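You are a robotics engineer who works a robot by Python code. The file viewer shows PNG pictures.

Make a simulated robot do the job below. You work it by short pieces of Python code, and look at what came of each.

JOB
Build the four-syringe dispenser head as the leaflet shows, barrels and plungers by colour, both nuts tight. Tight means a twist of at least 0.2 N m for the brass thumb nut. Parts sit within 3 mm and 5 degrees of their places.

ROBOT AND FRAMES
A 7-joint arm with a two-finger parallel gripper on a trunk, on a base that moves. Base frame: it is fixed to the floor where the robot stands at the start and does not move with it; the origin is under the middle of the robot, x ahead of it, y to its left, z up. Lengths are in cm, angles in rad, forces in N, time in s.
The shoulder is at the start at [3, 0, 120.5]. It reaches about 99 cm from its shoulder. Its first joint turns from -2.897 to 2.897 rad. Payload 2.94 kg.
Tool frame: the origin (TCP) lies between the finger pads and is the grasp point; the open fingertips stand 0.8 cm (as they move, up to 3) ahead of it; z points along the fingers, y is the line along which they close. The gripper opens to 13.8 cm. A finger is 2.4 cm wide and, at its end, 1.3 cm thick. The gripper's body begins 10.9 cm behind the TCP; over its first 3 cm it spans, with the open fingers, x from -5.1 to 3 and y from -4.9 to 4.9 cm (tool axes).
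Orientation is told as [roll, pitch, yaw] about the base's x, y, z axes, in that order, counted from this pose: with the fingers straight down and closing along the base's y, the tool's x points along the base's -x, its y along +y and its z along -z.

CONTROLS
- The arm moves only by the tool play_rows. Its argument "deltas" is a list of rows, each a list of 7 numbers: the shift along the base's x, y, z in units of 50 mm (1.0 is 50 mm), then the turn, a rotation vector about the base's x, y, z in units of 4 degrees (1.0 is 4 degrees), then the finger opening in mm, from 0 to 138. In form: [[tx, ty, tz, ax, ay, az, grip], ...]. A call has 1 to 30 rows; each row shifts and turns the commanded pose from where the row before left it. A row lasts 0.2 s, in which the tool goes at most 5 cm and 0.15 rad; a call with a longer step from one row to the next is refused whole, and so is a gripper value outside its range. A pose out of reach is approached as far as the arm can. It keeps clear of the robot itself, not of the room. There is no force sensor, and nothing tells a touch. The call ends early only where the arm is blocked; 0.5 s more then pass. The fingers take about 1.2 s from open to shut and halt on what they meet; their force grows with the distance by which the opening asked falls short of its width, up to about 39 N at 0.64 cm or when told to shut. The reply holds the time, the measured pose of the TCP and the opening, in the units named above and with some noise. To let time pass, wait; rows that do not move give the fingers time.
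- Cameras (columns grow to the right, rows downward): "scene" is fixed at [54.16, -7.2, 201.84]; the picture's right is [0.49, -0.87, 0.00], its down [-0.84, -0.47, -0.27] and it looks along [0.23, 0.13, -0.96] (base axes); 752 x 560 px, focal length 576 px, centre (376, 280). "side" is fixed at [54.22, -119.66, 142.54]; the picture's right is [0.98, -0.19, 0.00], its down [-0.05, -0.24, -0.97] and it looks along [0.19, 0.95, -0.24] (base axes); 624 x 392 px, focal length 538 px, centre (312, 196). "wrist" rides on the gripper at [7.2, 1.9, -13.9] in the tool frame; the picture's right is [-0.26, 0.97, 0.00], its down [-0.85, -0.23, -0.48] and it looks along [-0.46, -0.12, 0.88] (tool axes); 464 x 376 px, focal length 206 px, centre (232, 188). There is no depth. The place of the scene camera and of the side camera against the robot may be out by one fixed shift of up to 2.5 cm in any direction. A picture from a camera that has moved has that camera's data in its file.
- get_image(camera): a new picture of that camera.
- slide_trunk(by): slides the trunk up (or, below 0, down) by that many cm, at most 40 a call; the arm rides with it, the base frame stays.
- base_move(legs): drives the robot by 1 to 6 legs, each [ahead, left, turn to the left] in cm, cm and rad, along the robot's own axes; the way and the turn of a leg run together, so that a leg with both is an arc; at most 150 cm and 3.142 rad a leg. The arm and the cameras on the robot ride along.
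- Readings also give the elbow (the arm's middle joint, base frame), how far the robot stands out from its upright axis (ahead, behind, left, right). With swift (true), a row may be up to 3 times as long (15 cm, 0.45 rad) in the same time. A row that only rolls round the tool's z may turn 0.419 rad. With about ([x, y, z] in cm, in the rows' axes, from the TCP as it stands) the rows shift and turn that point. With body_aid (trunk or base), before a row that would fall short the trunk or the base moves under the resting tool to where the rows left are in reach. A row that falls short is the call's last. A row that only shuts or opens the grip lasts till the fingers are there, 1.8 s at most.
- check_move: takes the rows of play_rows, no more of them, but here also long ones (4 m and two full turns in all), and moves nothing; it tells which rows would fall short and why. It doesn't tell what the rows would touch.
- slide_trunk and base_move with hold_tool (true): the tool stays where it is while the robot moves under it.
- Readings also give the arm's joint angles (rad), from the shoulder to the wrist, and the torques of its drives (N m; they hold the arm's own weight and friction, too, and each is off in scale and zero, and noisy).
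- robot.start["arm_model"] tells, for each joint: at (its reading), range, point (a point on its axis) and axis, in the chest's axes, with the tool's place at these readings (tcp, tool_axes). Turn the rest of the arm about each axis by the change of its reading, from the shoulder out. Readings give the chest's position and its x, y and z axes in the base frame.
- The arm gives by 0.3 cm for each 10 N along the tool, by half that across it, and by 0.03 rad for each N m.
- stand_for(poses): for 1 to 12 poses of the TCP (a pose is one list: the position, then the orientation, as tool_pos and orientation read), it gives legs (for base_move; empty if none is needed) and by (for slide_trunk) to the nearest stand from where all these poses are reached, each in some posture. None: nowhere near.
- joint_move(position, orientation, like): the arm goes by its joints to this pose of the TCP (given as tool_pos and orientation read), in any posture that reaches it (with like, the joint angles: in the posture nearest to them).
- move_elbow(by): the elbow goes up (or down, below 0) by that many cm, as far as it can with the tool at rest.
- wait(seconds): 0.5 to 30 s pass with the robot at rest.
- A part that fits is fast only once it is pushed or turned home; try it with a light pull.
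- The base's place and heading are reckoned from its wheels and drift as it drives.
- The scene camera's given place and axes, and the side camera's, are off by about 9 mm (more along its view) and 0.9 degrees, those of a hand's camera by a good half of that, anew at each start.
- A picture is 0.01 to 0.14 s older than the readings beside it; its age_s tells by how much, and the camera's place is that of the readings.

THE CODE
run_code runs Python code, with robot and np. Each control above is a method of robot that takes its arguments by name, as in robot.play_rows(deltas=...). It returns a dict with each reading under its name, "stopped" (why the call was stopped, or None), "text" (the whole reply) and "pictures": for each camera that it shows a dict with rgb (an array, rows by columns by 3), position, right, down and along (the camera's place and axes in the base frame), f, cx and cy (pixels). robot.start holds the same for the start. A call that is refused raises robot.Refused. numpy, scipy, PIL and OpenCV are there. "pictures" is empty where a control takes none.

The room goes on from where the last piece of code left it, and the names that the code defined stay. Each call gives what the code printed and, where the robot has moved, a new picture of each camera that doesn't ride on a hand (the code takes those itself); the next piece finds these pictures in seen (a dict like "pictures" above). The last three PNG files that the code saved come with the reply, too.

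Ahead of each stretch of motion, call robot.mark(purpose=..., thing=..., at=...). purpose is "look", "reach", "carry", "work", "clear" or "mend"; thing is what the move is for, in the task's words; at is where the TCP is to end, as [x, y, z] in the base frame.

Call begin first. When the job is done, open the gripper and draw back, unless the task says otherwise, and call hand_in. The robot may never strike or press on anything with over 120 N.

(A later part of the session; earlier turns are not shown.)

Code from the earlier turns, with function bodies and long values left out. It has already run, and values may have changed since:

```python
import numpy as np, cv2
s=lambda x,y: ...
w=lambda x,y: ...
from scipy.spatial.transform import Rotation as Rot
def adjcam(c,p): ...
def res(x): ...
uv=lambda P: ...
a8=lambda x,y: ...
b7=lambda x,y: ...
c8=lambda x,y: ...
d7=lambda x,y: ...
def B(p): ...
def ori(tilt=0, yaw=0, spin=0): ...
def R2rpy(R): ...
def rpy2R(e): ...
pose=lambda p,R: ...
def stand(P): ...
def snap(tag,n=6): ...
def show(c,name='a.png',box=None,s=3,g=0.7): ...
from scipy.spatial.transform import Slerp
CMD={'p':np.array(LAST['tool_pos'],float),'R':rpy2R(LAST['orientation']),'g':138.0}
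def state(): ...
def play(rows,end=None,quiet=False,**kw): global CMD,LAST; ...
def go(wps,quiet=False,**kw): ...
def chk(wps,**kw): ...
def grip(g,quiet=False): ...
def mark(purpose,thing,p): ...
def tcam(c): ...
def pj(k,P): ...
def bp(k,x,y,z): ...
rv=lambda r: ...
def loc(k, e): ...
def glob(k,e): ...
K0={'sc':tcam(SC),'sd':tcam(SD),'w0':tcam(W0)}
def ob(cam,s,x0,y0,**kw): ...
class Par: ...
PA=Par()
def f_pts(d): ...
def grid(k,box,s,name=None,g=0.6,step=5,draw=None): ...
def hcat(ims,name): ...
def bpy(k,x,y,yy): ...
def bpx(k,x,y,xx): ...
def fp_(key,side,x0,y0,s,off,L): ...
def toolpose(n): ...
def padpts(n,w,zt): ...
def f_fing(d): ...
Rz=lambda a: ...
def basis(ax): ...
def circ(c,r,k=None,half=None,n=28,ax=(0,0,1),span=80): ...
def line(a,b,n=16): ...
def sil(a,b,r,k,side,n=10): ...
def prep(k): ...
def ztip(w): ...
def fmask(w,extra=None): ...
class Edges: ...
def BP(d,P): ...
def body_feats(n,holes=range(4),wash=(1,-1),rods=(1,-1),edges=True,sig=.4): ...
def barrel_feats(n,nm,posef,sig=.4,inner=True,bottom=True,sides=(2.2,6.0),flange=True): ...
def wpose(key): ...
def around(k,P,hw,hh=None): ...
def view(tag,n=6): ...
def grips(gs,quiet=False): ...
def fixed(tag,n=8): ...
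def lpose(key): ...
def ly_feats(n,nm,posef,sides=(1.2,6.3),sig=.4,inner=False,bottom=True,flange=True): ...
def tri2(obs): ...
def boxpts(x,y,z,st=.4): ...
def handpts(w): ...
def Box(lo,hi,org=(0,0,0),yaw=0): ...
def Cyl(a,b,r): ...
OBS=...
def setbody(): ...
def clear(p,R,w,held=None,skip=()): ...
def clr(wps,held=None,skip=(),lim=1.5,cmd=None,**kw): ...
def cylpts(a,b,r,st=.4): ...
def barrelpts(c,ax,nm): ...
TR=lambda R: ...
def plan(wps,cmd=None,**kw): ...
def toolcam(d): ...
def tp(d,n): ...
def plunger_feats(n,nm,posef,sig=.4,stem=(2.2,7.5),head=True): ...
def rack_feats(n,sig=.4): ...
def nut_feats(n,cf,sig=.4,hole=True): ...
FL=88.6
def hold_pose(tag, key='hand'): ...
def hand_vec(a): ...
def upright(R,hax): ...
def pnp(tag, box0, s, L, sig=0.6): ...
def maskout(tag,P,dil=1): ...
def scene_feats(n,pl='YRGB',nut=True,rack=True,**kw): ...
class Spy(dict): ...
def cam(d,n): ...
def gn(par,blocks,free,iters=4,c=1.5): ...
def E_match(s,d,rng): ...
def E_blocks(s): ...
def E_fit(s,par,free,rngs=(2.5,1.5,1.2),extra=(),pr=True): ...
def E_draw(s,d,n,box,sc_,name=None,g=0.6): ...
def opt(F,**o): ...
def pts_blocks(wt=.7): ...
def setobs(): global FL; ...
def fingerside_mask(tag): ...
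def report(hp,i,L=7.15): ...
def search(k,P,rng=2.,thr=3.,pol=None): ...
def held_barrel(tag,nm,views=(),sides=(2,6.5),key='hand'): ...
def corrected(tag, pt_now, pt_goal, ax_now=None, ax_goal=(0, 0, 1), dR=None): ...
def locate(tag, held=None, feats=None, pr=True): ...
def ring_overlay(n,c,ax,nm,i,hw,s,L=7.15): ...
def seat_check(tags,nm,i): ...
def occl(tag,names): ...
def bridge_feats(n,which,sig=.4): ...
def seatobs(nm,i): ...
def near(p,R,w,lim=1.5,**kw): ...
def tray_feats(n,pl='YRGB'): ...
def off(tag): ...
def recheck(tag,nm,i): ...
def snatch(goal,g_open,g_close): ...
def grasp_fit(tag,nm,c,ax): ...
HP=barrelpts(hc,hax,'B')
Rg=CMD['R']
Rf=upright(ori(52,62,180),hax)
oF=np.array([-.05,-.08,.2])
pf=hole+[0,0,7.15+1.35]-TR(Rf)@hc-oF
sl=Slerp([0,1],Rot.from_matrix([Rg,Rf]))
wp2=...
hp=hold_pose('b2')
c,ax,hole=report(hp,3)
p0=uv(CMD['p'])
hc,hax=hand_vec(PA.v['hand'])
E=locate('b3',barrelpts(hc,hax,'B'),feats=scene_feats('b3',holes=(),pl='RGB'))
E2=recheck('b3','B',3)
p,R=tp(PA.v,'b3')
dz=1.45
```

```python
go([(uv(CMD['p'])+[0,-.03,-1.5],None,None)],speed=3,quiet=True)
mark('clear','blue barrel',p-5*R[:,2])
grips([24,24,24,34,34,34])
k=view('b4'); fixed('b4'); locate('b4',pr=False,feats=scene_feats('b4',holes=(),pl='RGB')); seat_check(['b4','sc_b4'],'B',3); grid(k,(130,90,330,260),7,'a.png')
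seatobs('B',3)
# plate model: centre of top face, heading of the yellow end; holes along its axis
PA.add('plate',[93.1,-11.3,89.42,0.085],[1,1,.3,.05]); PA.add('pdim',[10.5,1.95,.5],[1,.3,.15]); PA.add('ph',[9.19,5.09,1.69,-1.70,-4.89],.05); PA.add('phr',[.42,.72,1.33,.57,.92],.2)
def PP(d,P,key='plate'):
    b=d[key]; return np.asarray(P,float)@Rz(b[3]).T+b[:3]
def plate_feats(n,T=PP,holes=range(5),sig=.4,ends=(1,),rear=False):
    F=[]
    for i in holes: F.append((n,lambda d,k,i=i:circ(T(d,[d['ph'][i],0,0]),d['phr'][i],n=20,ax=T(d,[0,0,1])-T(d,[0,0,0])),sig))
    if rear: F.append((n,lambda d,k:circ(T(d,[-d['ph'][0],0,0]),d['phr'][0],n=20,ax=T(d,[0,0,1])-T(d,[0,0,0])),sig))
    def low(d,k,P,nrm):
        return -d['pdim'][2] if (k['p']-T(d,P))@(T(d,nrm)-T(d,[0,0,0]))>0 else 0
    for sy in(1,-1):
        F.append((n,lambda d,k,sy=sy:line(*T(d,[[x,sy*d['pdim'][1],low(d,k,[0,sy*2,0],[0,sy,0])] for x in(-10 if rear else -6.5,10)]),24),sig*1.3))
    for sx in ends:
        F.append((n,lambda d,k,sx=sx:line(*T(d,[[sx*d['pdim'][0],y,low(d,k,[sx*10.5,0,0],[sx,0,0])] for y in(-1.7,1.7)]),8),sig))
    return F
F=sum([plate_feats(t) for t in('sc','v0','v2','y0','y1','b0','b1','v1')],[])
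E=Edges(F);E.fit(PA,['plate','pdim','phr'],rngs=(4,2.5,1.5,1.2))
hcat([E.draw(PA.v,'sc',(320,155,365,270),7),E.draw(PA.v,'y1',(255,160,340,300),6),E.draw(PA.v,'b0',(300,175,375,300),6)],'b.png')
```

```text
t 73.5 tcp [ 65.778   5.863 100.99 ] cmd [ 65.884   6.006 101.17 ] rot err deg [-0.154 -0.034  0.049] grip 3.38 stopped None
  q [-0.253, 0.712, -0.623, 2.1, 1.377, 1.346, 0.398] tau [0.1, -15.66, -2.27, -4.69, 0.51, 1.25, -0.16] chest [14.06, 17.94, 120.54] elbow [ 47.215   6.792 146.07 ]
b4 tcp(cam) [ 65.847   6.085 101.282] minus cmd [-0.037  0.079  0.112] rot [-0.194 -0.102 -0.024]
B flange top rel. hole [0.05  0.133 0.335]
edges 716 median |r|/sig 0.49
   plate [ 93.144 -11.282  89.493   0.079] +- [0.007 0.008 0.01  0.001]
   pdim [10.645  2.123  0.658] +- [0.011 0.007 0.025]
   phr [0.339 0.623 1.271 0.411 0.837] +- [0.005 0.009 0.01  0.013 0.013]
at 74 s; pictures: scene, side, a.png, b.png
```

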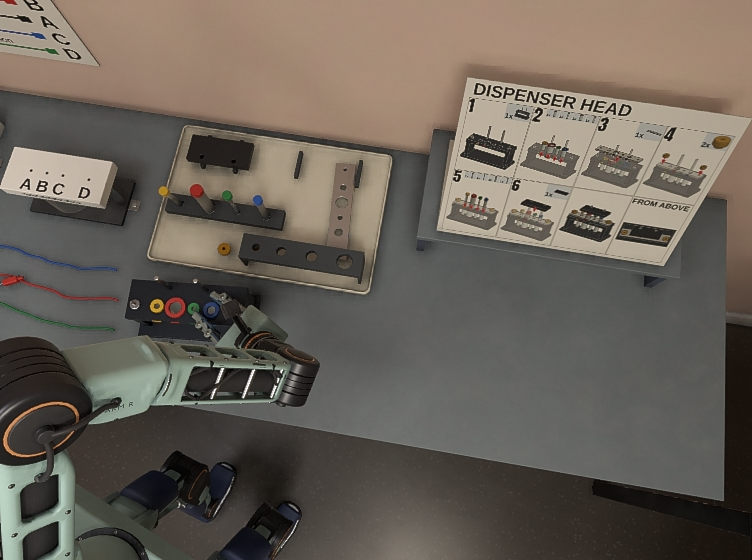

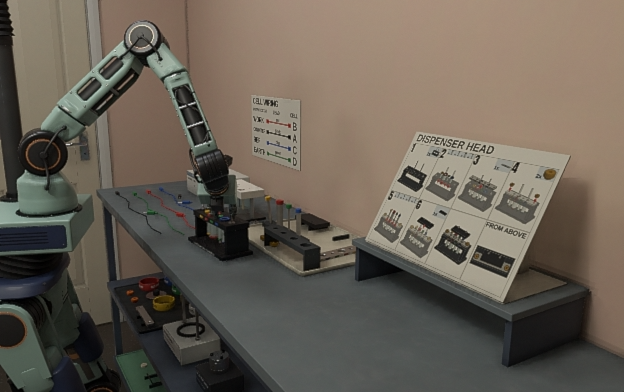

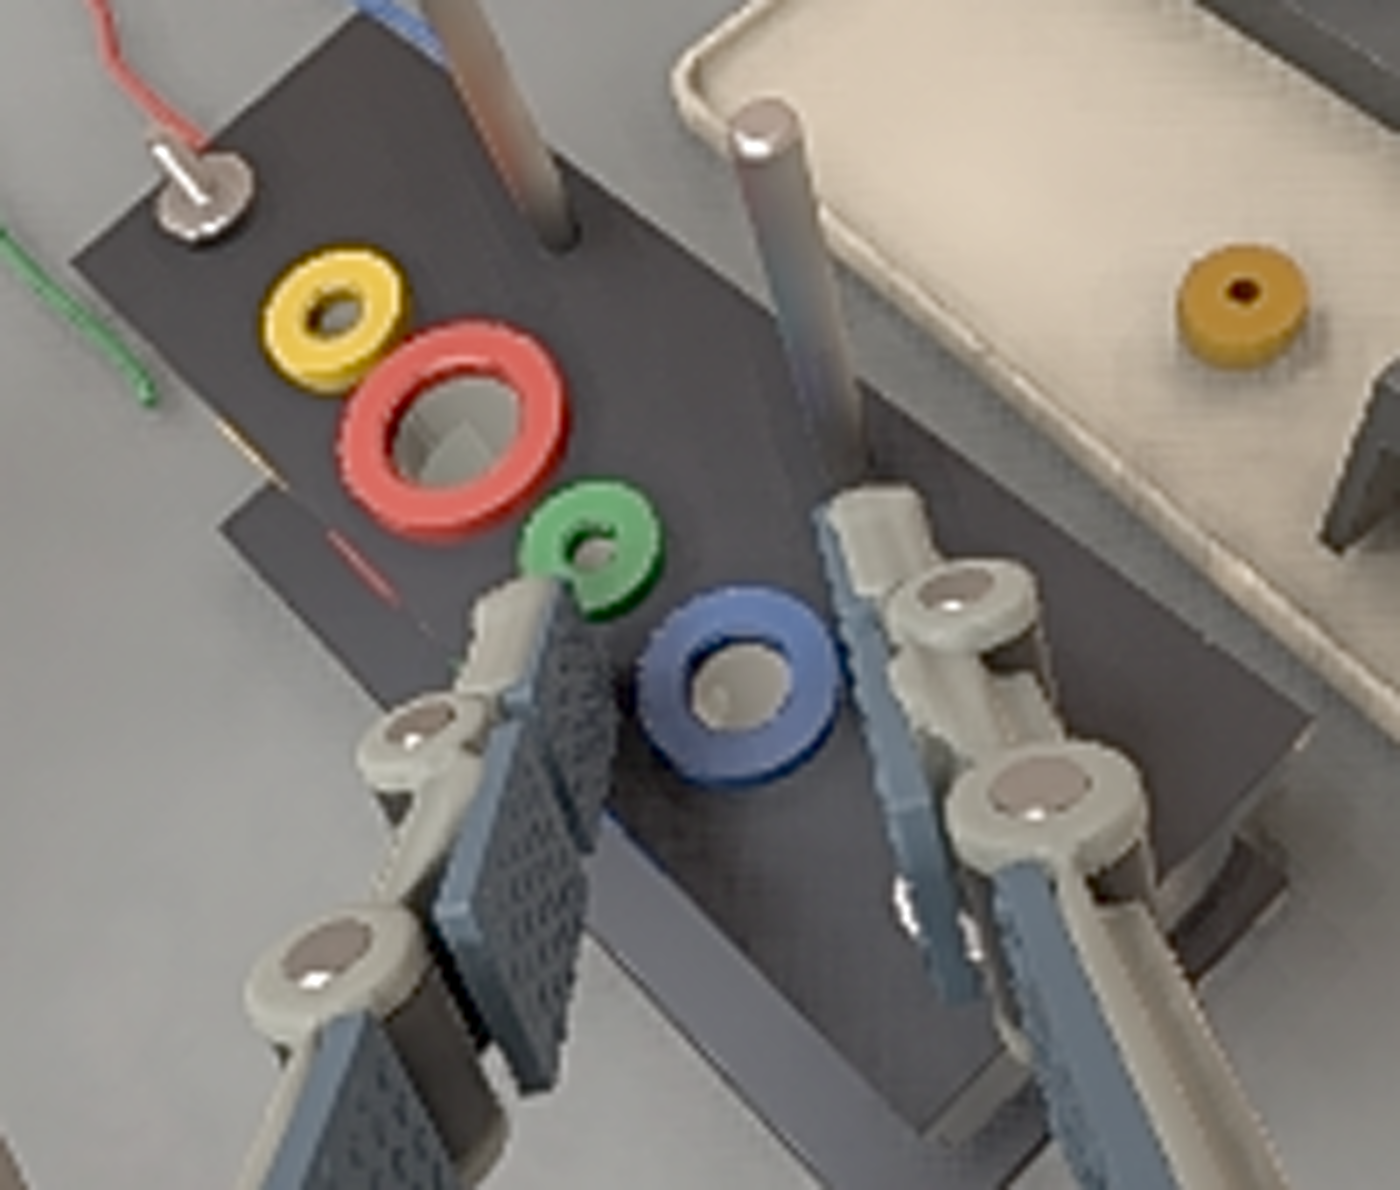

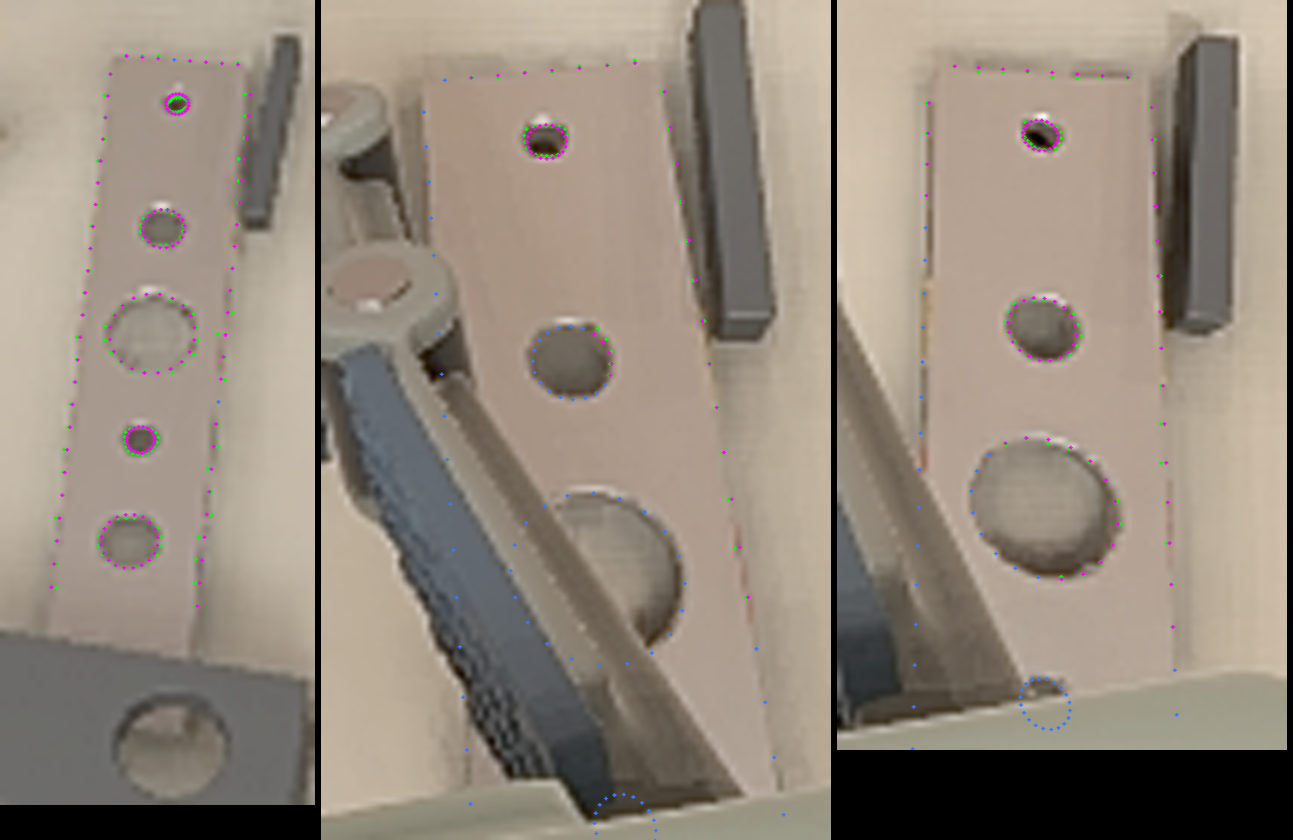

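```python
PA.add('studLp',[0,9.19],.15);PA.add('studRp',[0,-9.19],.15);PA.add('stud',[.26,2.0],.2);PA.add('wash',[.88,.42],.1)
def stud_feats(n,sy,sig=.4,wash=True,lo=.7):
    key='studLp' if sy>0 else 'studRp'; S=lambda d,z:BP(d,np.r_[d[key],z]); F=[]
    if wash:
        F.append((n,lambda d,k:circ(S(d,d['wash'][1]),d['wash'][0],k,'far',28),sig)); F.append((n,lambda d,k:circ(S(d,d['wash'][1]),d['wash'][0],k,'near',28),sig*2))
    F.append((n,lambda d,k:circ(S(d,d['stud'][1]),d['stud'][0],k,'far',14),sig))
    for s_ in(1,-1): F.append((n,lambda d,k,s_=s_:sil(S(d,lo+.3),S(d,1.8),d['stud'][0],k,s_,5),sig*1.5))
    return F
LV=['r3','r5','r6','g2','g3','g4','b2','b3','b4','v1'];RV=['r3','r4','g2','g3','g4','y2','y3','v1']
F=sum([stud_feats(t,1) for t in LV],[])+sum([stud_feats(t,-1) for t in RV],[])
E=Edges(F);E.fit(PA,['studLp','studRp','stud','wash'],rngs=(2,1.5,1.2))
im1=[E.draw(PA.v,t,around(cam(PA.v,t),BP(PA.v,[0,9.19,1]),17),9) for t in('r6','g4','b4','b2','v1')]
im2=[E.draw(PA.v,t,around(cam(PA.v,t),BP(PA.v,[0,-9.19,1]),17),9) for t in('r3','g2','g4','y2','v1')]
hcat(im1,'a.png');hcat(im2,'b.png')
```

```text
edges 710 median |r|/sig 0.35
   studLp [0.051 9.197] +- [0.005 0.011]
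   studRp [ 0.034 -9.194] +- [0.005 0.004]
   stud [0.252 1.98 ] +- [0.005 0.014]
   wash [0.906 0.483] +- [0.003 0.011]
at 74 s; pictures: a.png, b.png
```

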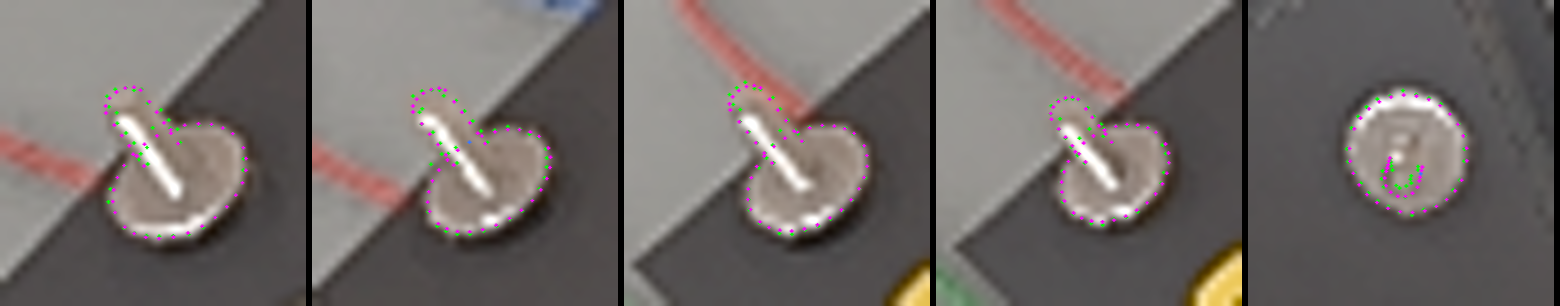

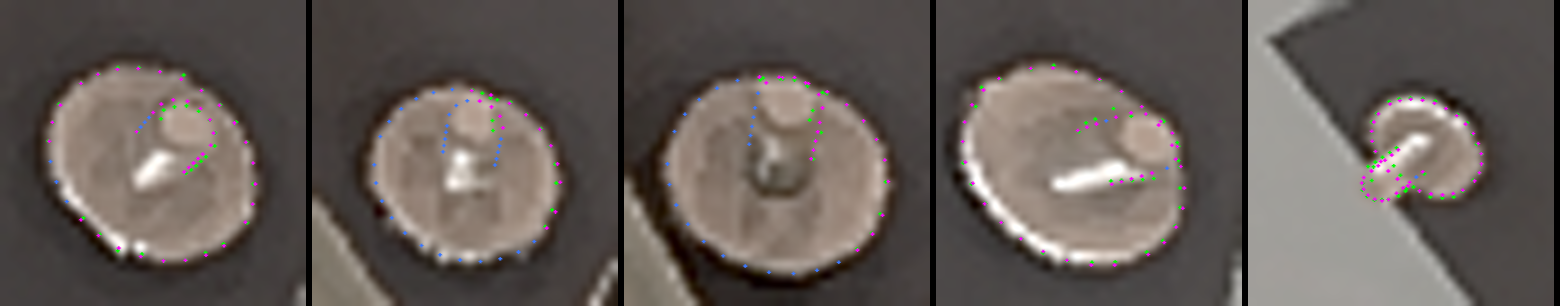

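```python
PA.v['pdim']=np.array([10.65,2.11,.6])
pl=PA.v['plate']; hdp=np.degrees(pl[3]); TILT=11.
def plate_grasp(spin,xp=.6,tilt=TILT,low=.1):
    R=ori(tilt,hdp,spin); z=TR(R)[:,2]; tip=PP(PA.v,[xp,0,0]); tip[2]=FL+low+1.2*np.sin(np.radians(tilt)); return tip-2.9*z,R
def platepts(): return boxpts((-10.65,10.65),(-2.11,2.11),(-.6,0),.45)
p0=uv(CMD['p']); R0=CMD['R']; z0=TR(R0)[:,2]
for spin in(180,0):
    pg,Rg=plate_grasp(spin); sl=Slerp([0,1],Rot.from_matrix([R0,Rg]))
    wp=[(p0-.8*z0+[0,0,3.5],R0,34,10),([68,-1,108],sl(.2).as_matrix(),54),([87,-11,104],sl(.85).as_matrix(),54),(pg+[-.8,0,4],Rg,54,12)]
    print(spin,pg,near(pg,TR(Rg),5.4)); clr(wp,speed=18,wspeed=.7,lim=2.5); chk(wp+[(pg,Rg,54)],speed=18,wspeed=.7)
```

```text
180 [ 93.191 -11.278  92.056] [(0.12, 'f+', 'floor')]
17 rows; near: [((0.27, 'f+', 0), 'flB'), ((0.68, 'f-', 0), 'body'), ((0.86, 'f+', 0), 'studR'), ((1.32, 'f+', 0), 'rodR'), ((1.36, 'f-', 0), 'flG')]
18 every row is in reach
0 [ 93.191 -11.278  92.056] [(0.12, 'f+', 'floor')]
22 rows; near: [((0.3, 'f+', 0), 'flB'), ((0.72, 'f-', 0), 'body'), ((0.89, 'f+', 0), 'studR'), ((1.33, 'f+', 0), 'rodR'), ((1.39, 'f-', 0), 'flG')]
24 every row is in reach
at 74 s; pictures: scene, side
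```

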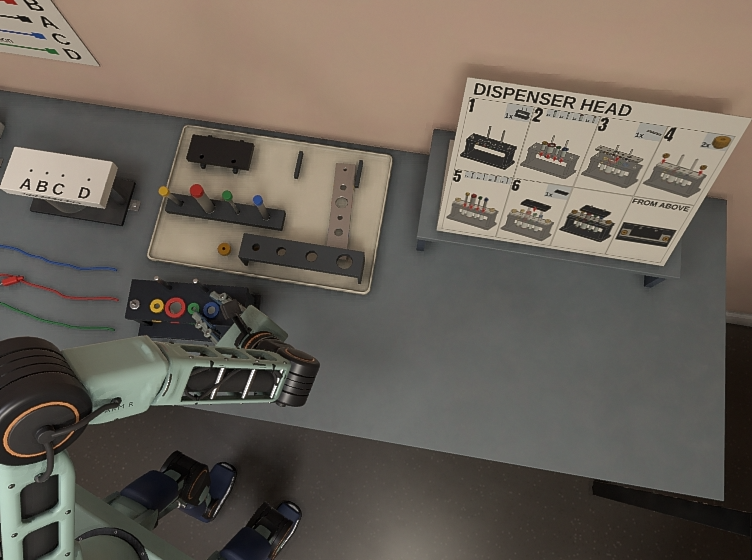

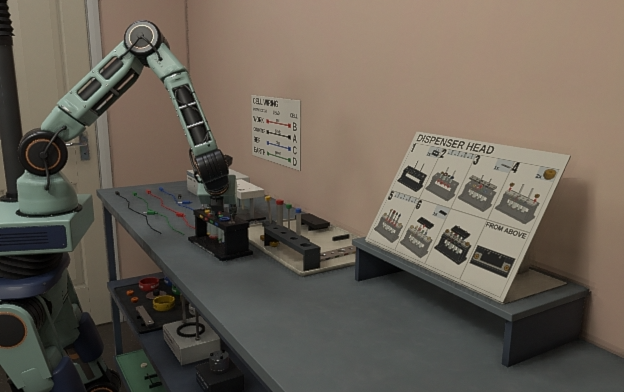

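```python
OBS['base']=Box((-4.3,-11.6,-10),(5.8,11.6,-8.65),PA.v['body'][:3],PA.v['body'][3])
def with_plate(spin,cen,hd,xp=.6):
    # tool pose for plate centre (top face) at cen, heading hd (deg)
    pg,Rg=plate_grasp(spin,xp); dR=Rz(np.radians(hd-hdp)); return np.asarray(cen)+dR@(pg-pl[:3]),dR@TR(Rg)
def held_plate(spin):
    pg,Rg=plate_grasp(spin); return (PP(PA.v,platepts())-pg)@TR(Rg)
def cen_from_corner(uc,vc,psi,ztop=90.25):
    a=np.radians(psi); return np.array([uc,vc,ztop])-Rz(a)@[10.65,2.11,0]
for spin in(180,0):
    H=held_plate(spin)
    for psi in(28,30,32,35):
        for vc in(4.4,):
            print(spin,psi,vc,[near(*with_plate(spin,cen_from_corner(uc,vc,psi),psi),4.22,held=H,lim=1.0) for uc in(78.6,81,83.6)])
    bd=PA.v['body']
    for h in(1.05,4,7): print(' place',near(*with_plate(spin,bd[:3]+[0,0,h],np.degrees(bd[3])+90),5.0,held=H))
```

```text
180 28 4.4 [[(-0.61, 'f-', 'body'), (0.19, 'held', 'base'), (0.27, 'held', 'rimF'), (0.77, 'held', 'floor'), (0.91, 'held', 'legL')], [(-0.39, 'f-', 'body'), (0.27, 'held', 'rimF'), (0.52, 'f-', 'base'), (0.77, 'held', 'floor'), (0.91, 'held', 'legL')], [(-0.14, 'f+', 'bridge'), (0.27, 'held', 'rimF'), (0.51, 'f-', 'body'), (0.77, 'held', 'floor'), (0.86, 'f-', 'base'), (0.95, 'held', 'legL')]]
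180 30 4.4 [[(-0.25, 'f-', 'body'), (0.21, 'held', 'base'), (0.27, 'held', 'rimF'), (0.77, 'held', 'floor'), (0.91, 'held', 'legL')], [(-0.03, 'f-', 'body'), (0.27, 'held', 'rimF'), (0.66, 'f-', 'base'), (0.77, 'held', 'floor'), (0.91, 'held', 'legL')], [(-0.49, 'f+', 'bridge'), (0.27, 'held', 'rimF'), (0.77, 'held', 'floor'), (0.9, 'f-', 'body'), (0.95, 'held', 'legL')]]
180 32 4.4 [[(0.1, 'f-', 'body'), (0.27, 'held', 'rimF'), (0.3, 'held', 'base'), (0.77, 'held', 'floor'), (0.91, 'held', 'legL')], [(0.27, 'held', 'rimF'), (0.32, 'f-', 'body'), (0.77, 'held', 'floor'), (0.79, 'f-', 'base'), (0.91, 'held', 'legL')], [(-0.54, 'f+', 'bridge'), (0.27, 'held', 'rimF'), (0.77, 'held', 'floor'), (0.95, 'held', 'legL'), (0.99, 'held', 'prack')]]
180 35 4.4 [[(0.27, 'held', 'rimF'), (0.57, 'held', 'base'), (0.61, 'f-', 'body'), (0.77, 'held', 'floor'), (0.91, 'held', 'legL')], [(0.27, 'held', 'rimF'), (0.77, 'held', 'floor'), (0.84, 'f-', 'body'), (0.91, 'held', 'legL')], [(-0.68, 'f+', 'bridge'), (0.27, 'held', 'rimF'), (0.77, 'held', 'floor'), (0.81, 'held', 'prack'), (0.95, 'held', 'legL')]]
 place [(-0.04, 'held', 'studL'), (-0.04, 'held', 'studR'), (-0.03, 'held', 'flB'), (-0.03, 'held', 'flG'), (-0.03, 'held', 'flR'), (-0.03, 'held', 'flY'), (0.45, 'held', 'body'), (0.86, 'f+', 'rodR'), (1.11, 'held', 'rodL')]
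 place [(1.11, 'held', 'rodL'), (1.11, 'held', 'rodR')]
 place [(1.11, 'held', 'rodL'), (1.11, 'held', 'rodR')]
0 28 4.4 [[(-0.61, 'f+', 'body'), (0.19, 'held', 'base'), (0.27, 'held', 'rimF'), (0.77, 'held', 'floor'), (0.91, 'held', 'legL')], [(-0.39, 'f+', 'body'), (0.27, 'held', 'rimF'), (0.52, 'f+', 'base'), (0.77, 'held', 'floor'), (0.91, 'held', 'legL')], [(-0.14, 'f-', 'bridge'), (0.27, 'held', 'rimF'), (0.51, 'f+', 'body'), (0.77, 'held', 'floor'), (0.86, 'f+', 'base'), (0.95, 'held', 'legL')]]
0 30 4.4 [[(-0.25, 'f+', 'body'), (0.21, 'held', 'base'), (0.27, 'held', 'rimF'), (0.77, 'held', 'floor'), (0.91, 'held', 'legL')], [(-0.03, 'f+', 'body'), (0.27, 'held', 'rimF'), (0.66, 'f+', 'base'), (0.77, 'held', 'floor'), (0.91, 'held', 'legL')], [(-0.49, 'f-', 'bridge'), (0.27, 'held', 'rimF'), (0.77, 'held', 'floor'), (0.9, 'f+', 'body'), (0.95, 'held', 'legL')]]
0 32 4.4 [[(0.1, 'f+', 'body'), (0.27, 'held', 'rimF'), (0.3, 'held', 'base'), (0.77, 'held', 'floor'), (0.91, 'held', 'legL')], [(0.27, 'held', 'rimF'), (0.32, 'f+', 'body'), (0.77, 'held', 'floor'), (0.79, 'f+', 'base'), (0.91, 'held', 'legL')], [(-0.54, 'f-', 'bridge'), (0.27, 'held', 'rimF'), (0.77, 'held', 'floor'), (0.95, 'held', 'legL'), (0.99, 'held', 'prack')]]
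0 35 4.4 [[(0.27, 'held', 'rimF'), (0.57, 'held', 'base'), (0.61, 'f+', 'body'), (0.77, 'held', 'floor'), (0.91, 'held', 'legL')], [(0.27, 'held', 'rimF'), (0.77, 'held', 'floor'), (0.84, 'f+', 'body'), (0.91, 'held', 'legL')], [(-0.68, 'f-', 'bridge'), (0.27, 'held', 'rimF'), (0.77, 'held', 'floor'), (0.81, 'held', 'prack'), (0.95, 'held', 'legL')]]
 place [(-0.04, 'held', 'studL'), (-0.04, 'held', 'studR'), (-0.03, 'held', 'flB'), (-0.03, 'held', 'flG'), (-0.03, 'held', 'flR'), (-0.03, 'held', 'flY'), (0.45, 'held', 'body'), (0.86, 'f-', 'rodR'), (1.11, 'held', 'rodL')]
 place [(1.11, 'held', 'rodL'), (1.11, 'held', 'rodR')]
 place [(1.11, 'held', 'rodL'), (1.11, 'held', 'rodR')]
at 74 s; pictures: none, as the robot has not moved
```

```python
XP=-6.0;TILT=0.
def with_plate(cen,hd):
    pg,Rg=plate_grasp(0,XP,TILT); dR=Rz(np.radians(hd-hdp)); return np.asarray(cen)+dR@(pg-pl[:3]),dR@TR(Rg)
pg,Rg=plate_grasp(0,XP,TILT); H=(PP(PA.v,platepts())-pg)@TR(Rg)
for psi in(22,24,26,28):
    for vc in(4.4,4.8):
        print(psi,vc,[near(*with_plate(cen_from_corner(uc,vc,psi),psi),4.22,held=H,lim=.75,skip=('rimF',)) for uc in(78.6,81,83.6)])
bd=PA.v['body']
for h in(1.1,4,7): print(' place',near(*with_plate(bd[:3]+[0,0,h],np.degrees(bd[3])+90),5.0,held=H,skip=('studL','studR')))
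sl=Slerp([0,1],Rot.from_matrix([R0,Rg]))
wp=[(p0-.8*z0+[0,0,3.5],R0,34,10),([68,-1,108],sl(.2).as_matrix(),54),([83,-11,104],sl(.85).as_matrix(),54),(pg+[0,0,4],Rg,54,12)]
print(pg,near(pg,TR(Rg),5.4)); clr(wp,speed=18,wspeed=.7,lim=2.5); chk(wp+[(pg,Rg,54),(pg+[1.6,0,1.5],Rg,54),(pg+[1.6,0,9],Rg,54)],speed=18,wspeed=.7)
```

```text
22 4.4 [[(0.14, 'held', 'body'), (0.19, 'held', 'base')], [(0.07, 'f+', 'body'), (0.19, 'held', 'base')], [(0.3, 'f+', 'body')]]
22 4.8 [[(-0.12, 'held', 'body'), (0.19, 'held', 'base'), (0.51, 'held', 'legL')], [(-0.33, 'f+', 'body'), (0.19, 'held', 'base'), (0.51, 'held', 'legL')], [(-0.1, 'f+', 'body'), (0.59, 'f+', 'base'), (0.59, 'held', 'legL')]]
24 4.4 [[(0.19, 'held', 'base'), (0.39, 'held', 'body')], [(0.32, 'held', 'base'), (0.6, 'f+', 'body')], []]
24 4.8 [[(-0.01, 'held', 'body'), (0.19, 'held', 'base'), (0.51, 'held', 'legL')], [(0.19, 'held', 'base'), (0.2, 'f+', 'body'), (0.51, 'held', 'legL')], [(0.44, 'f+', 'body'), (0.59, 'held', 'legL')]]
26 4.4 [[(0.19, 'held', 'base'), (0.62, 'held', 'body')], [(0.59, 'held', 'base')], []]
26 4.8 [[(0.19, 'held', 'base'), (0.24, 'held', 'body'), (0.51, 'held', 'legL')], [(0.33, 'held', 'base'), (0.51, 'held', 'legL'), (0.73, 'f+', 'body')], [(0.59, 'held', 'legL')]]
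28 4.4 [[(0.19, 'held', 'base')], [], []]
28 4.8 [[(0.19, 'held', 'base'), (0.49, 'held', 'body'), (0.51, 'held', 'legL')], [(0.51, 'held', 'legL'), (0.57, 'held', 'base')], [(0.59, 'held', 'legL')]]
 place [(0.02, 'held', 'flB'), (0.02, 'held', 'flG'), (0.02, 'held', 'flR'), (0.02, 'held', 'flY'), (0.5, 'held', 'body'), (0.77, 'f-', 'rodR'), (1.11, 'held', 'rodL')]
 place [(0.77, 'f-', 'rodR'), (1.11, 'held', 'rodL')]
 place [(1.01, 'f-', 'rodR'), (1.11, 'held', 'rodL')]
[ 87.163 -11.753  91.88 ] [(0.12, 'f+', 'floor')]
22 rows; near: [((0.3, 'f+', 0), 'flB'), ((0.71, 'f-', 0), 'body'), ((0.89, 'f+', 0), 'studR'), ((1.33, 'f+', 0), 'rodR'), ((1.39, 'f-', 0), 'flG'), ((1.76, 'f-', 19), 'bridge')]
26 every row is in reach
at 74 s; pictures: scene, side
```

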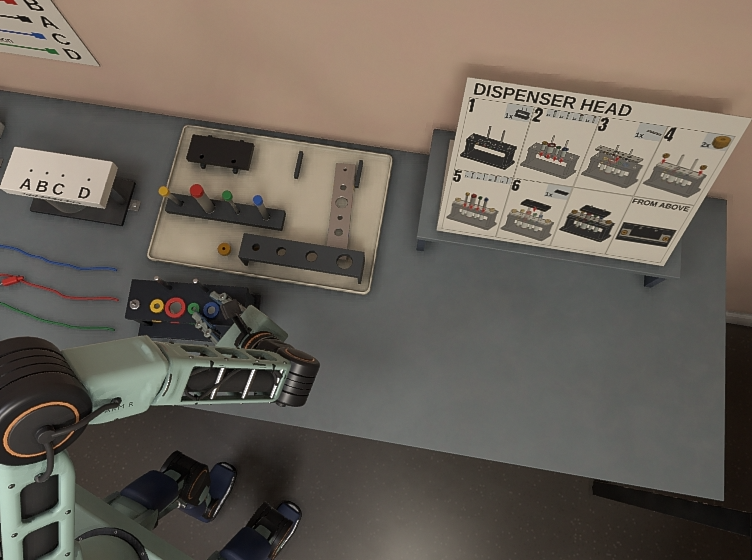

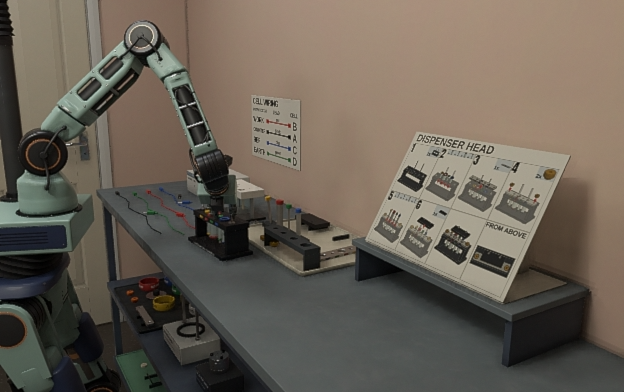

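```python
wp=[(p0-.8*z0+[0,0,3.5],R0,34,10),([68,-1,108],sl(.2).as_matrix(),54),([84.5,-11,104],sl(.88).as_matrix(),54),(pg+[0,0,3.5],Rg,54,12)]
clr(wp,speed=18,wspeed=.7,lim=3)
mark('reach','clamp plate',pg)
go(wp,speed=18,wspeed=.7)
k=view('p0'); fixed('p0')
def bridge_top(n): 
    b=lambda d:d['brg']; return [(n,lambda d,k,i=i:line([b(d)[i],4,b(d)[4]],[b(d)[i],-17,b(d)[4]],30),.4) for i in(0,1)]
def bridge_mask(tag):
    b=PA.v['brg']; return maskout(tag,boxpts((b[0],b[1]),(b[3],b[2]),(b[5],b[4]),3),1)
F=opt(plate_feats('p0',rear=True),mask=K0['p0']['mask']|bridge_mask('p0'))
PA.prior['e_p0']=(np.zeros(6),np.array([.1]*3+[.002]*3)); E=Edges(F+bridge_top('p0')+tray_feats('p0','GB')); E.fit(PA,['e_p0'])
E.draw(PA.v,'p0',(0,0,464,376),3,'a.png'); o_=off('p0'); print(o_,np.degrees(Rot.from_matrix(tp(PA.v,'p0')[1]@TR(CMD['R']).T).as_rotvec()))
```

```text
22 rows; near: [((0.3, 'f+', 0), 'flB'), ((0.72, 'f-', 0), 'body'), ((0.89, 'f+', 0), 'studR'), ((1.33, 'f+', 0), 'rodR'), ((1.39, 'f-', 0), 'flG'), ((2.09, 'f+', 21), 'bridge'), ((2.88, 'f-', 20), 'legR')]
t 78.4 tcp [ 86.906 -11.751  95.28 ] cmd [ 87.163 -11.753  95.38 ] rot err deg [ 0.228  0.018 -0.109] grip 5.4 stopped None
  q [-0.206, 1.246, -0.604, 0.726, 0.597, 1.29, -0.623] tau [-0.6, -25.16, -3.1, -7.32, 0.06, -0.11, -0.19] chest [13.94, 18.04, 120.63] elbow [ 56.321   4.326 129.29 ]
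p0 tcp(cam) [ 86.868 -11.827  95.385] minus cmd [-0.295 -0.074  0.005] rot [ 0.113  0.065 -0.107]
edges 223 median |r|/sig 0.43
   e_p0 [ 0.02  -0.053  0.044  0.001  0.     0.   ] +- [0.015 0.029 0.017 0.001 0.001 0.001]
[-0.281 -0.116  0.044] [ 0.155  0.09  -0.106]
at 78 s; pictures: scene, side, a.png
```

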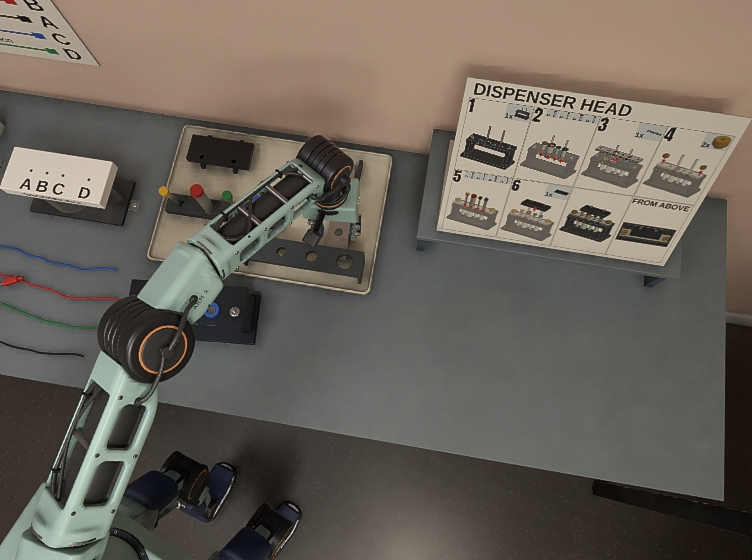

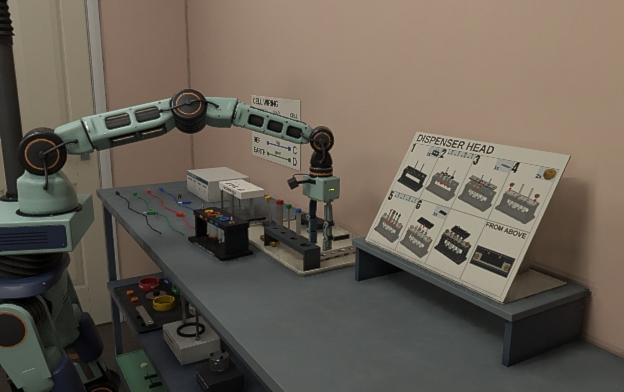

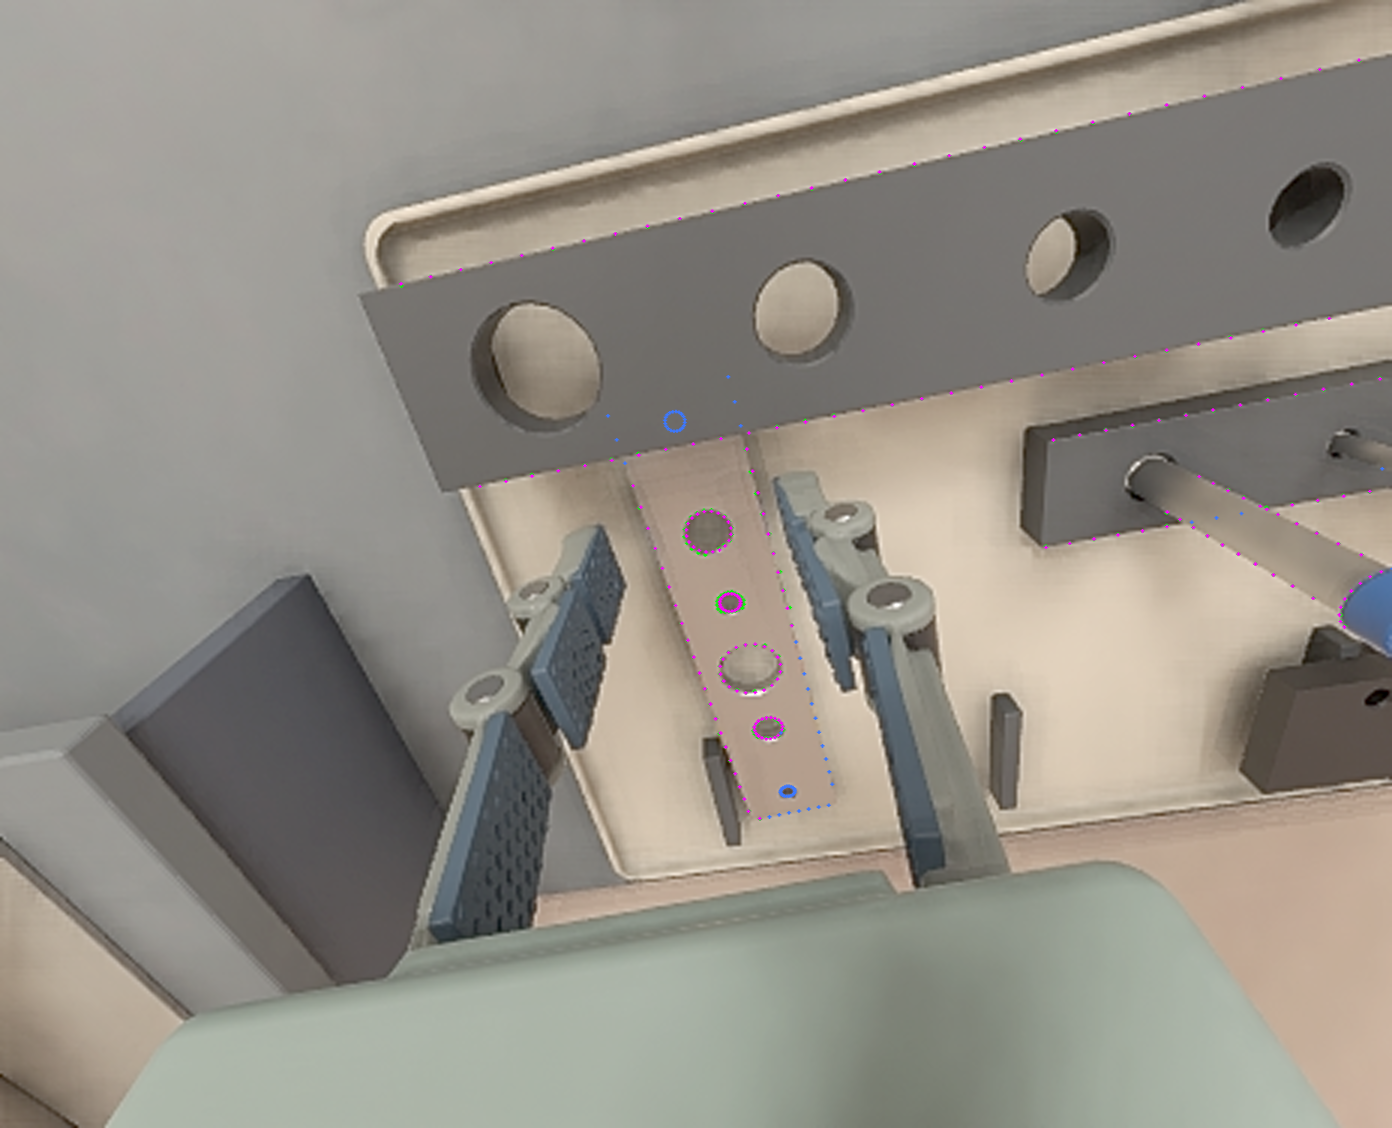

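```python
go([(pg-o_+[-.05,0,.03],Rg,54)],speed=5,quiet=True)
grips([47,40,34,34])
k=view('p1')
kt=toolcam(PA.v); print(bpx(kt,915/3,880/3,-1.15),bpx(kt,535/3,925/3,-1.15),bpx(kt,870/3,632/3,1.15))
def fmask(w,extra=None):
    k=toolcam(PA.v); m=np.zeros((376,464),np.uint8); zt=ztip(w)
    for sy in(-1,1):
        for (za,zb,ta,tb,ya,yb,hw) in[(zt+.05,zt-3,1.35,1.7,w/2,w/2,1.25),(zt-2.6,zt-8.6,2.3,2.8,w/2,w/2+.1,1.3),(zt-2.8,zt-4.6,2.,2.,w/2+.4,w/2+.4,1.55),(zt-6.8,zt-8.8,2.3,2.3,w/2+.4,w/2+.4,1.6),(zt-7.5,-10.5,2.8,2.8,w/2,2.0,1.3)]:
            Pp=[[sx*hw,sy*(y+o),z] for sx in(-1,1) for z,t,y in((za,ta,ya),(zb,tb,yb)) for o in(-.03,t)]
            cv2.fillConvexPoly(m,cv2.convexHull(np.round(pj(k,Pp)-.5).astype(np.int32)),1)
    cv2.fillPoly(m,[np.array([[0,376],[35,372],[60,334],[130,322],[140,312],[295,287],[368,284],[392,298],[445,376]])],1)
    return cv2.dilate(m,np.ones((3,3),np.uint8))>0
K0['p1']['mask']=fmask(K0['p1']['grip'])
PA.prior['e_p1']=(np.zeros(6),np.array([.1]*3+[.002]*3)); E=Edges(bridge_top('p1')+tray_feats('p1','GB')); E.fit(PA,['e_p1'])
p,R=tp(PA.v,'p1'); print('tcp',p,'tip above floor',p[2]-2.9-FL)
# plate in the hand: origin (top centre) in tool axes, small rotation
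PR0=np.diag([-1.,1,-1])
PA.add('ph_',np.r_[R.T@(pl[:3]-p),0,0,0],[.15,.15,.05,.01,.003,.01]); print(PA.v['ph_'])
def heldT(tag,key='ph_',R0_=None):
    def T(d,P):
        p,R=tp(d,tag); a=d[key]; return (np.asarray(P,float)@(rv(a[3:])@(PR0 if R0_ is None else R0_)).T+a[:3])@R.T+p
    return T
E2=Edges(opt(plate_feats('p1',heldT('p1'),rear=True),mask=K0['p1']['mask']|bridge_mask('p1')));E2.fit(PA,['ph_'])
E.f+=E2.f;E.m+=E2.m;E.draw(PA.v,'p1',(140,110,340,310),6,'a.png')
```

```text
t 81.4 tcp [ 87.228 -11.773  91.68 ] cmd [ 87.393 -11.637  91.866] rot err deg [ 0.228  0.018 -0.109] grip 4.19 stopped None
  q [-0.194, 1.311, -0.586, 0.691, 0.6, 1.255, -0.611] tau [0.5, -25.09, -3.25, -7.9, -0.15, 0.13, -0.09] chest [13.94, 18.04, 120.63] elbow [ 57.027   3.984 127.27 ]
p1 tcp(cam) [ 87.419 -11.757  91.957] minus cmd [ 0.025 -0.121  0.091] rot [ 0.092  0.059 -0.122]
[-1.15   3.153 -8.784] [-1.15  -3.148 -8.431] [ 1.15   3.597 -5.576]
edges 68 median |r|/sig 0.32
   e_p1 [-0.125  0.004 -0.103  0.002 -0.001  0.   ] +- [0.018 0.036 0.017 0.002 0.001 0.001]
tcp [ 87.31  -11.727  91.859] tip above floor 0.07903819963574676
[-5.85  -0.012  2.367  0.     0.     0.   ]
edges 113 median |r|/sig 0.49
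   ph_ [-5.82   0.051  2.353 -0.     0.001 -0.006] +- [0.027 0.009 0.034 0.009 0.002 0.001]
at 81 s; pictures: scene, side, a.png
```

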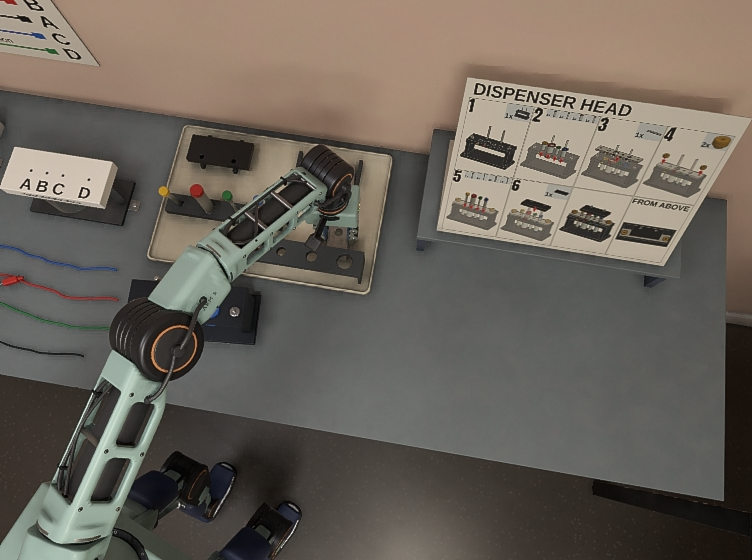

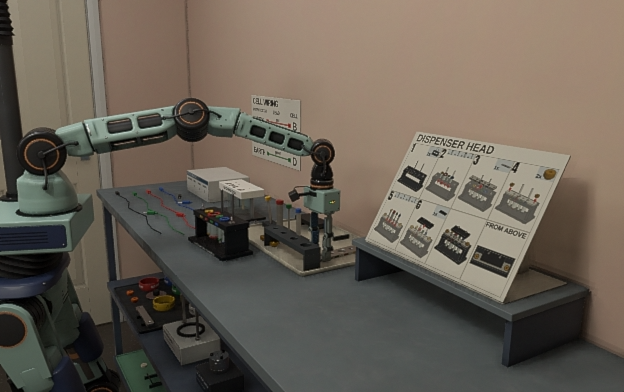

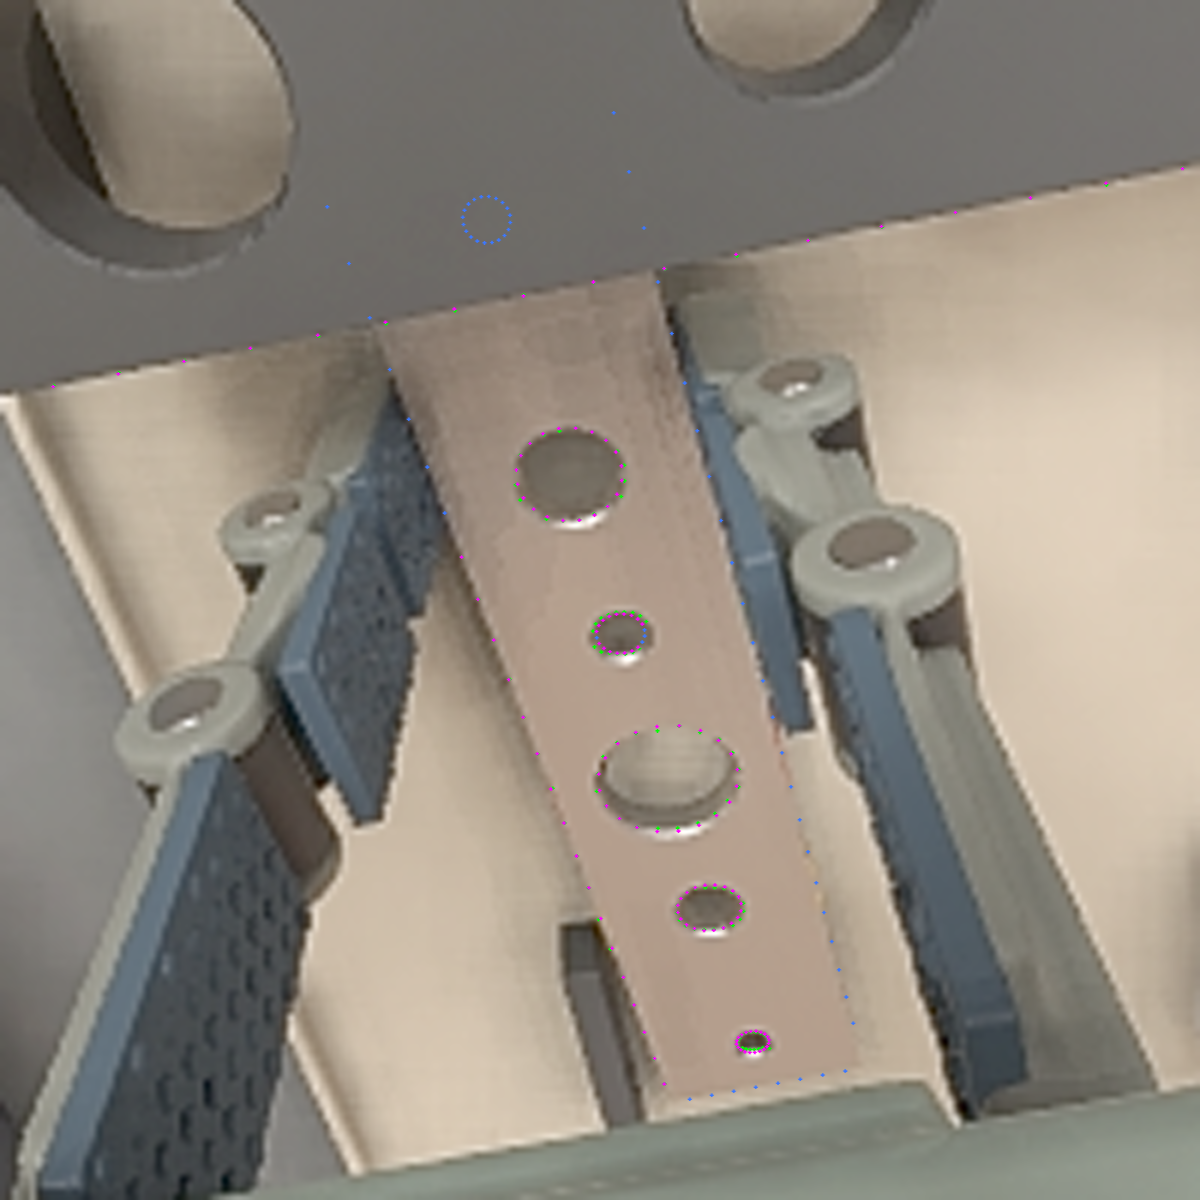

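```python
def held_pts(key='ph_'):
    a=PA.v[key]; return platepts()@(rv(a[3:])@PR0).T+a[:3]
H=held_pts(); p0=uv(CMD['p']); Rg=CMD['R']
wp=[(p0+[.5,.15,1.0],Rg,None,4),(p0+[1.7,.35,2.6],Rg,None,6),(p0+[1.6,.35,8],Rg,None,10)]
clr(wp,held=H,speed=8); chk(wp,speed=8)
mark('carry','clamp plate',bd[:3]+[.5,-6,3.4])
go(wp,speed=8)
k=view('p2'); PA.add('ph2',PA.v['ph_'],[.15,.15,.05,.01,.1,.01])
E2=Edges(plate_feats('p2',heldT('p2','ph2'),rear=True,ends=(1,-1)));E2.fit(PA,['ph2'],rngs=(4,2.5,1.5,1.1)); print(PA.v['ph_'])
E2.draw(PA.v,'p2',(140,100,340,310),6,'a.png')
```

```text
8 rows; near: [((0.13, 'held', 0), 'floor'), ((0.34, 'held', 0), 'rail2'), ((0.77, 'held', 5), 'bridge')]
8 every row is in reach
t 83.4 tcp [ 88.865 -11.486  99.75 ] cmd [ 88.993 -11.287  99.866] rot err deg [ 0.092  0.295 -0.109] grip 4.19 stopped None
  q [-0.14, 1.3, -0.585, 0.438, 0.564, 1.477, -0.522] tau [0.43, -26.0, -2.12, -8.21, -0.07, -0.04, -0.04] chest [13.96, 18.05, 120.63] elbow [ 56.347   2.029 127.59 ]
p2 tcp(cam) [ 88.948 -11.4   100.025] minus cmd [-0.045 -0.113  0.16 ] rot [ 0.058  0.234 -0.187]
edges 143 median |r|/sig 0.63
   ph2 [-5.919  0.03   2.454 -0.002 -0.001 -0.006] +- [0.015 0.007 0.025 0.009 0.002 0.001]
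[-5.82   0.051  2.353 -0.     0.001 -0.006]
at 83 s; pictures: scene, side, a.png
```

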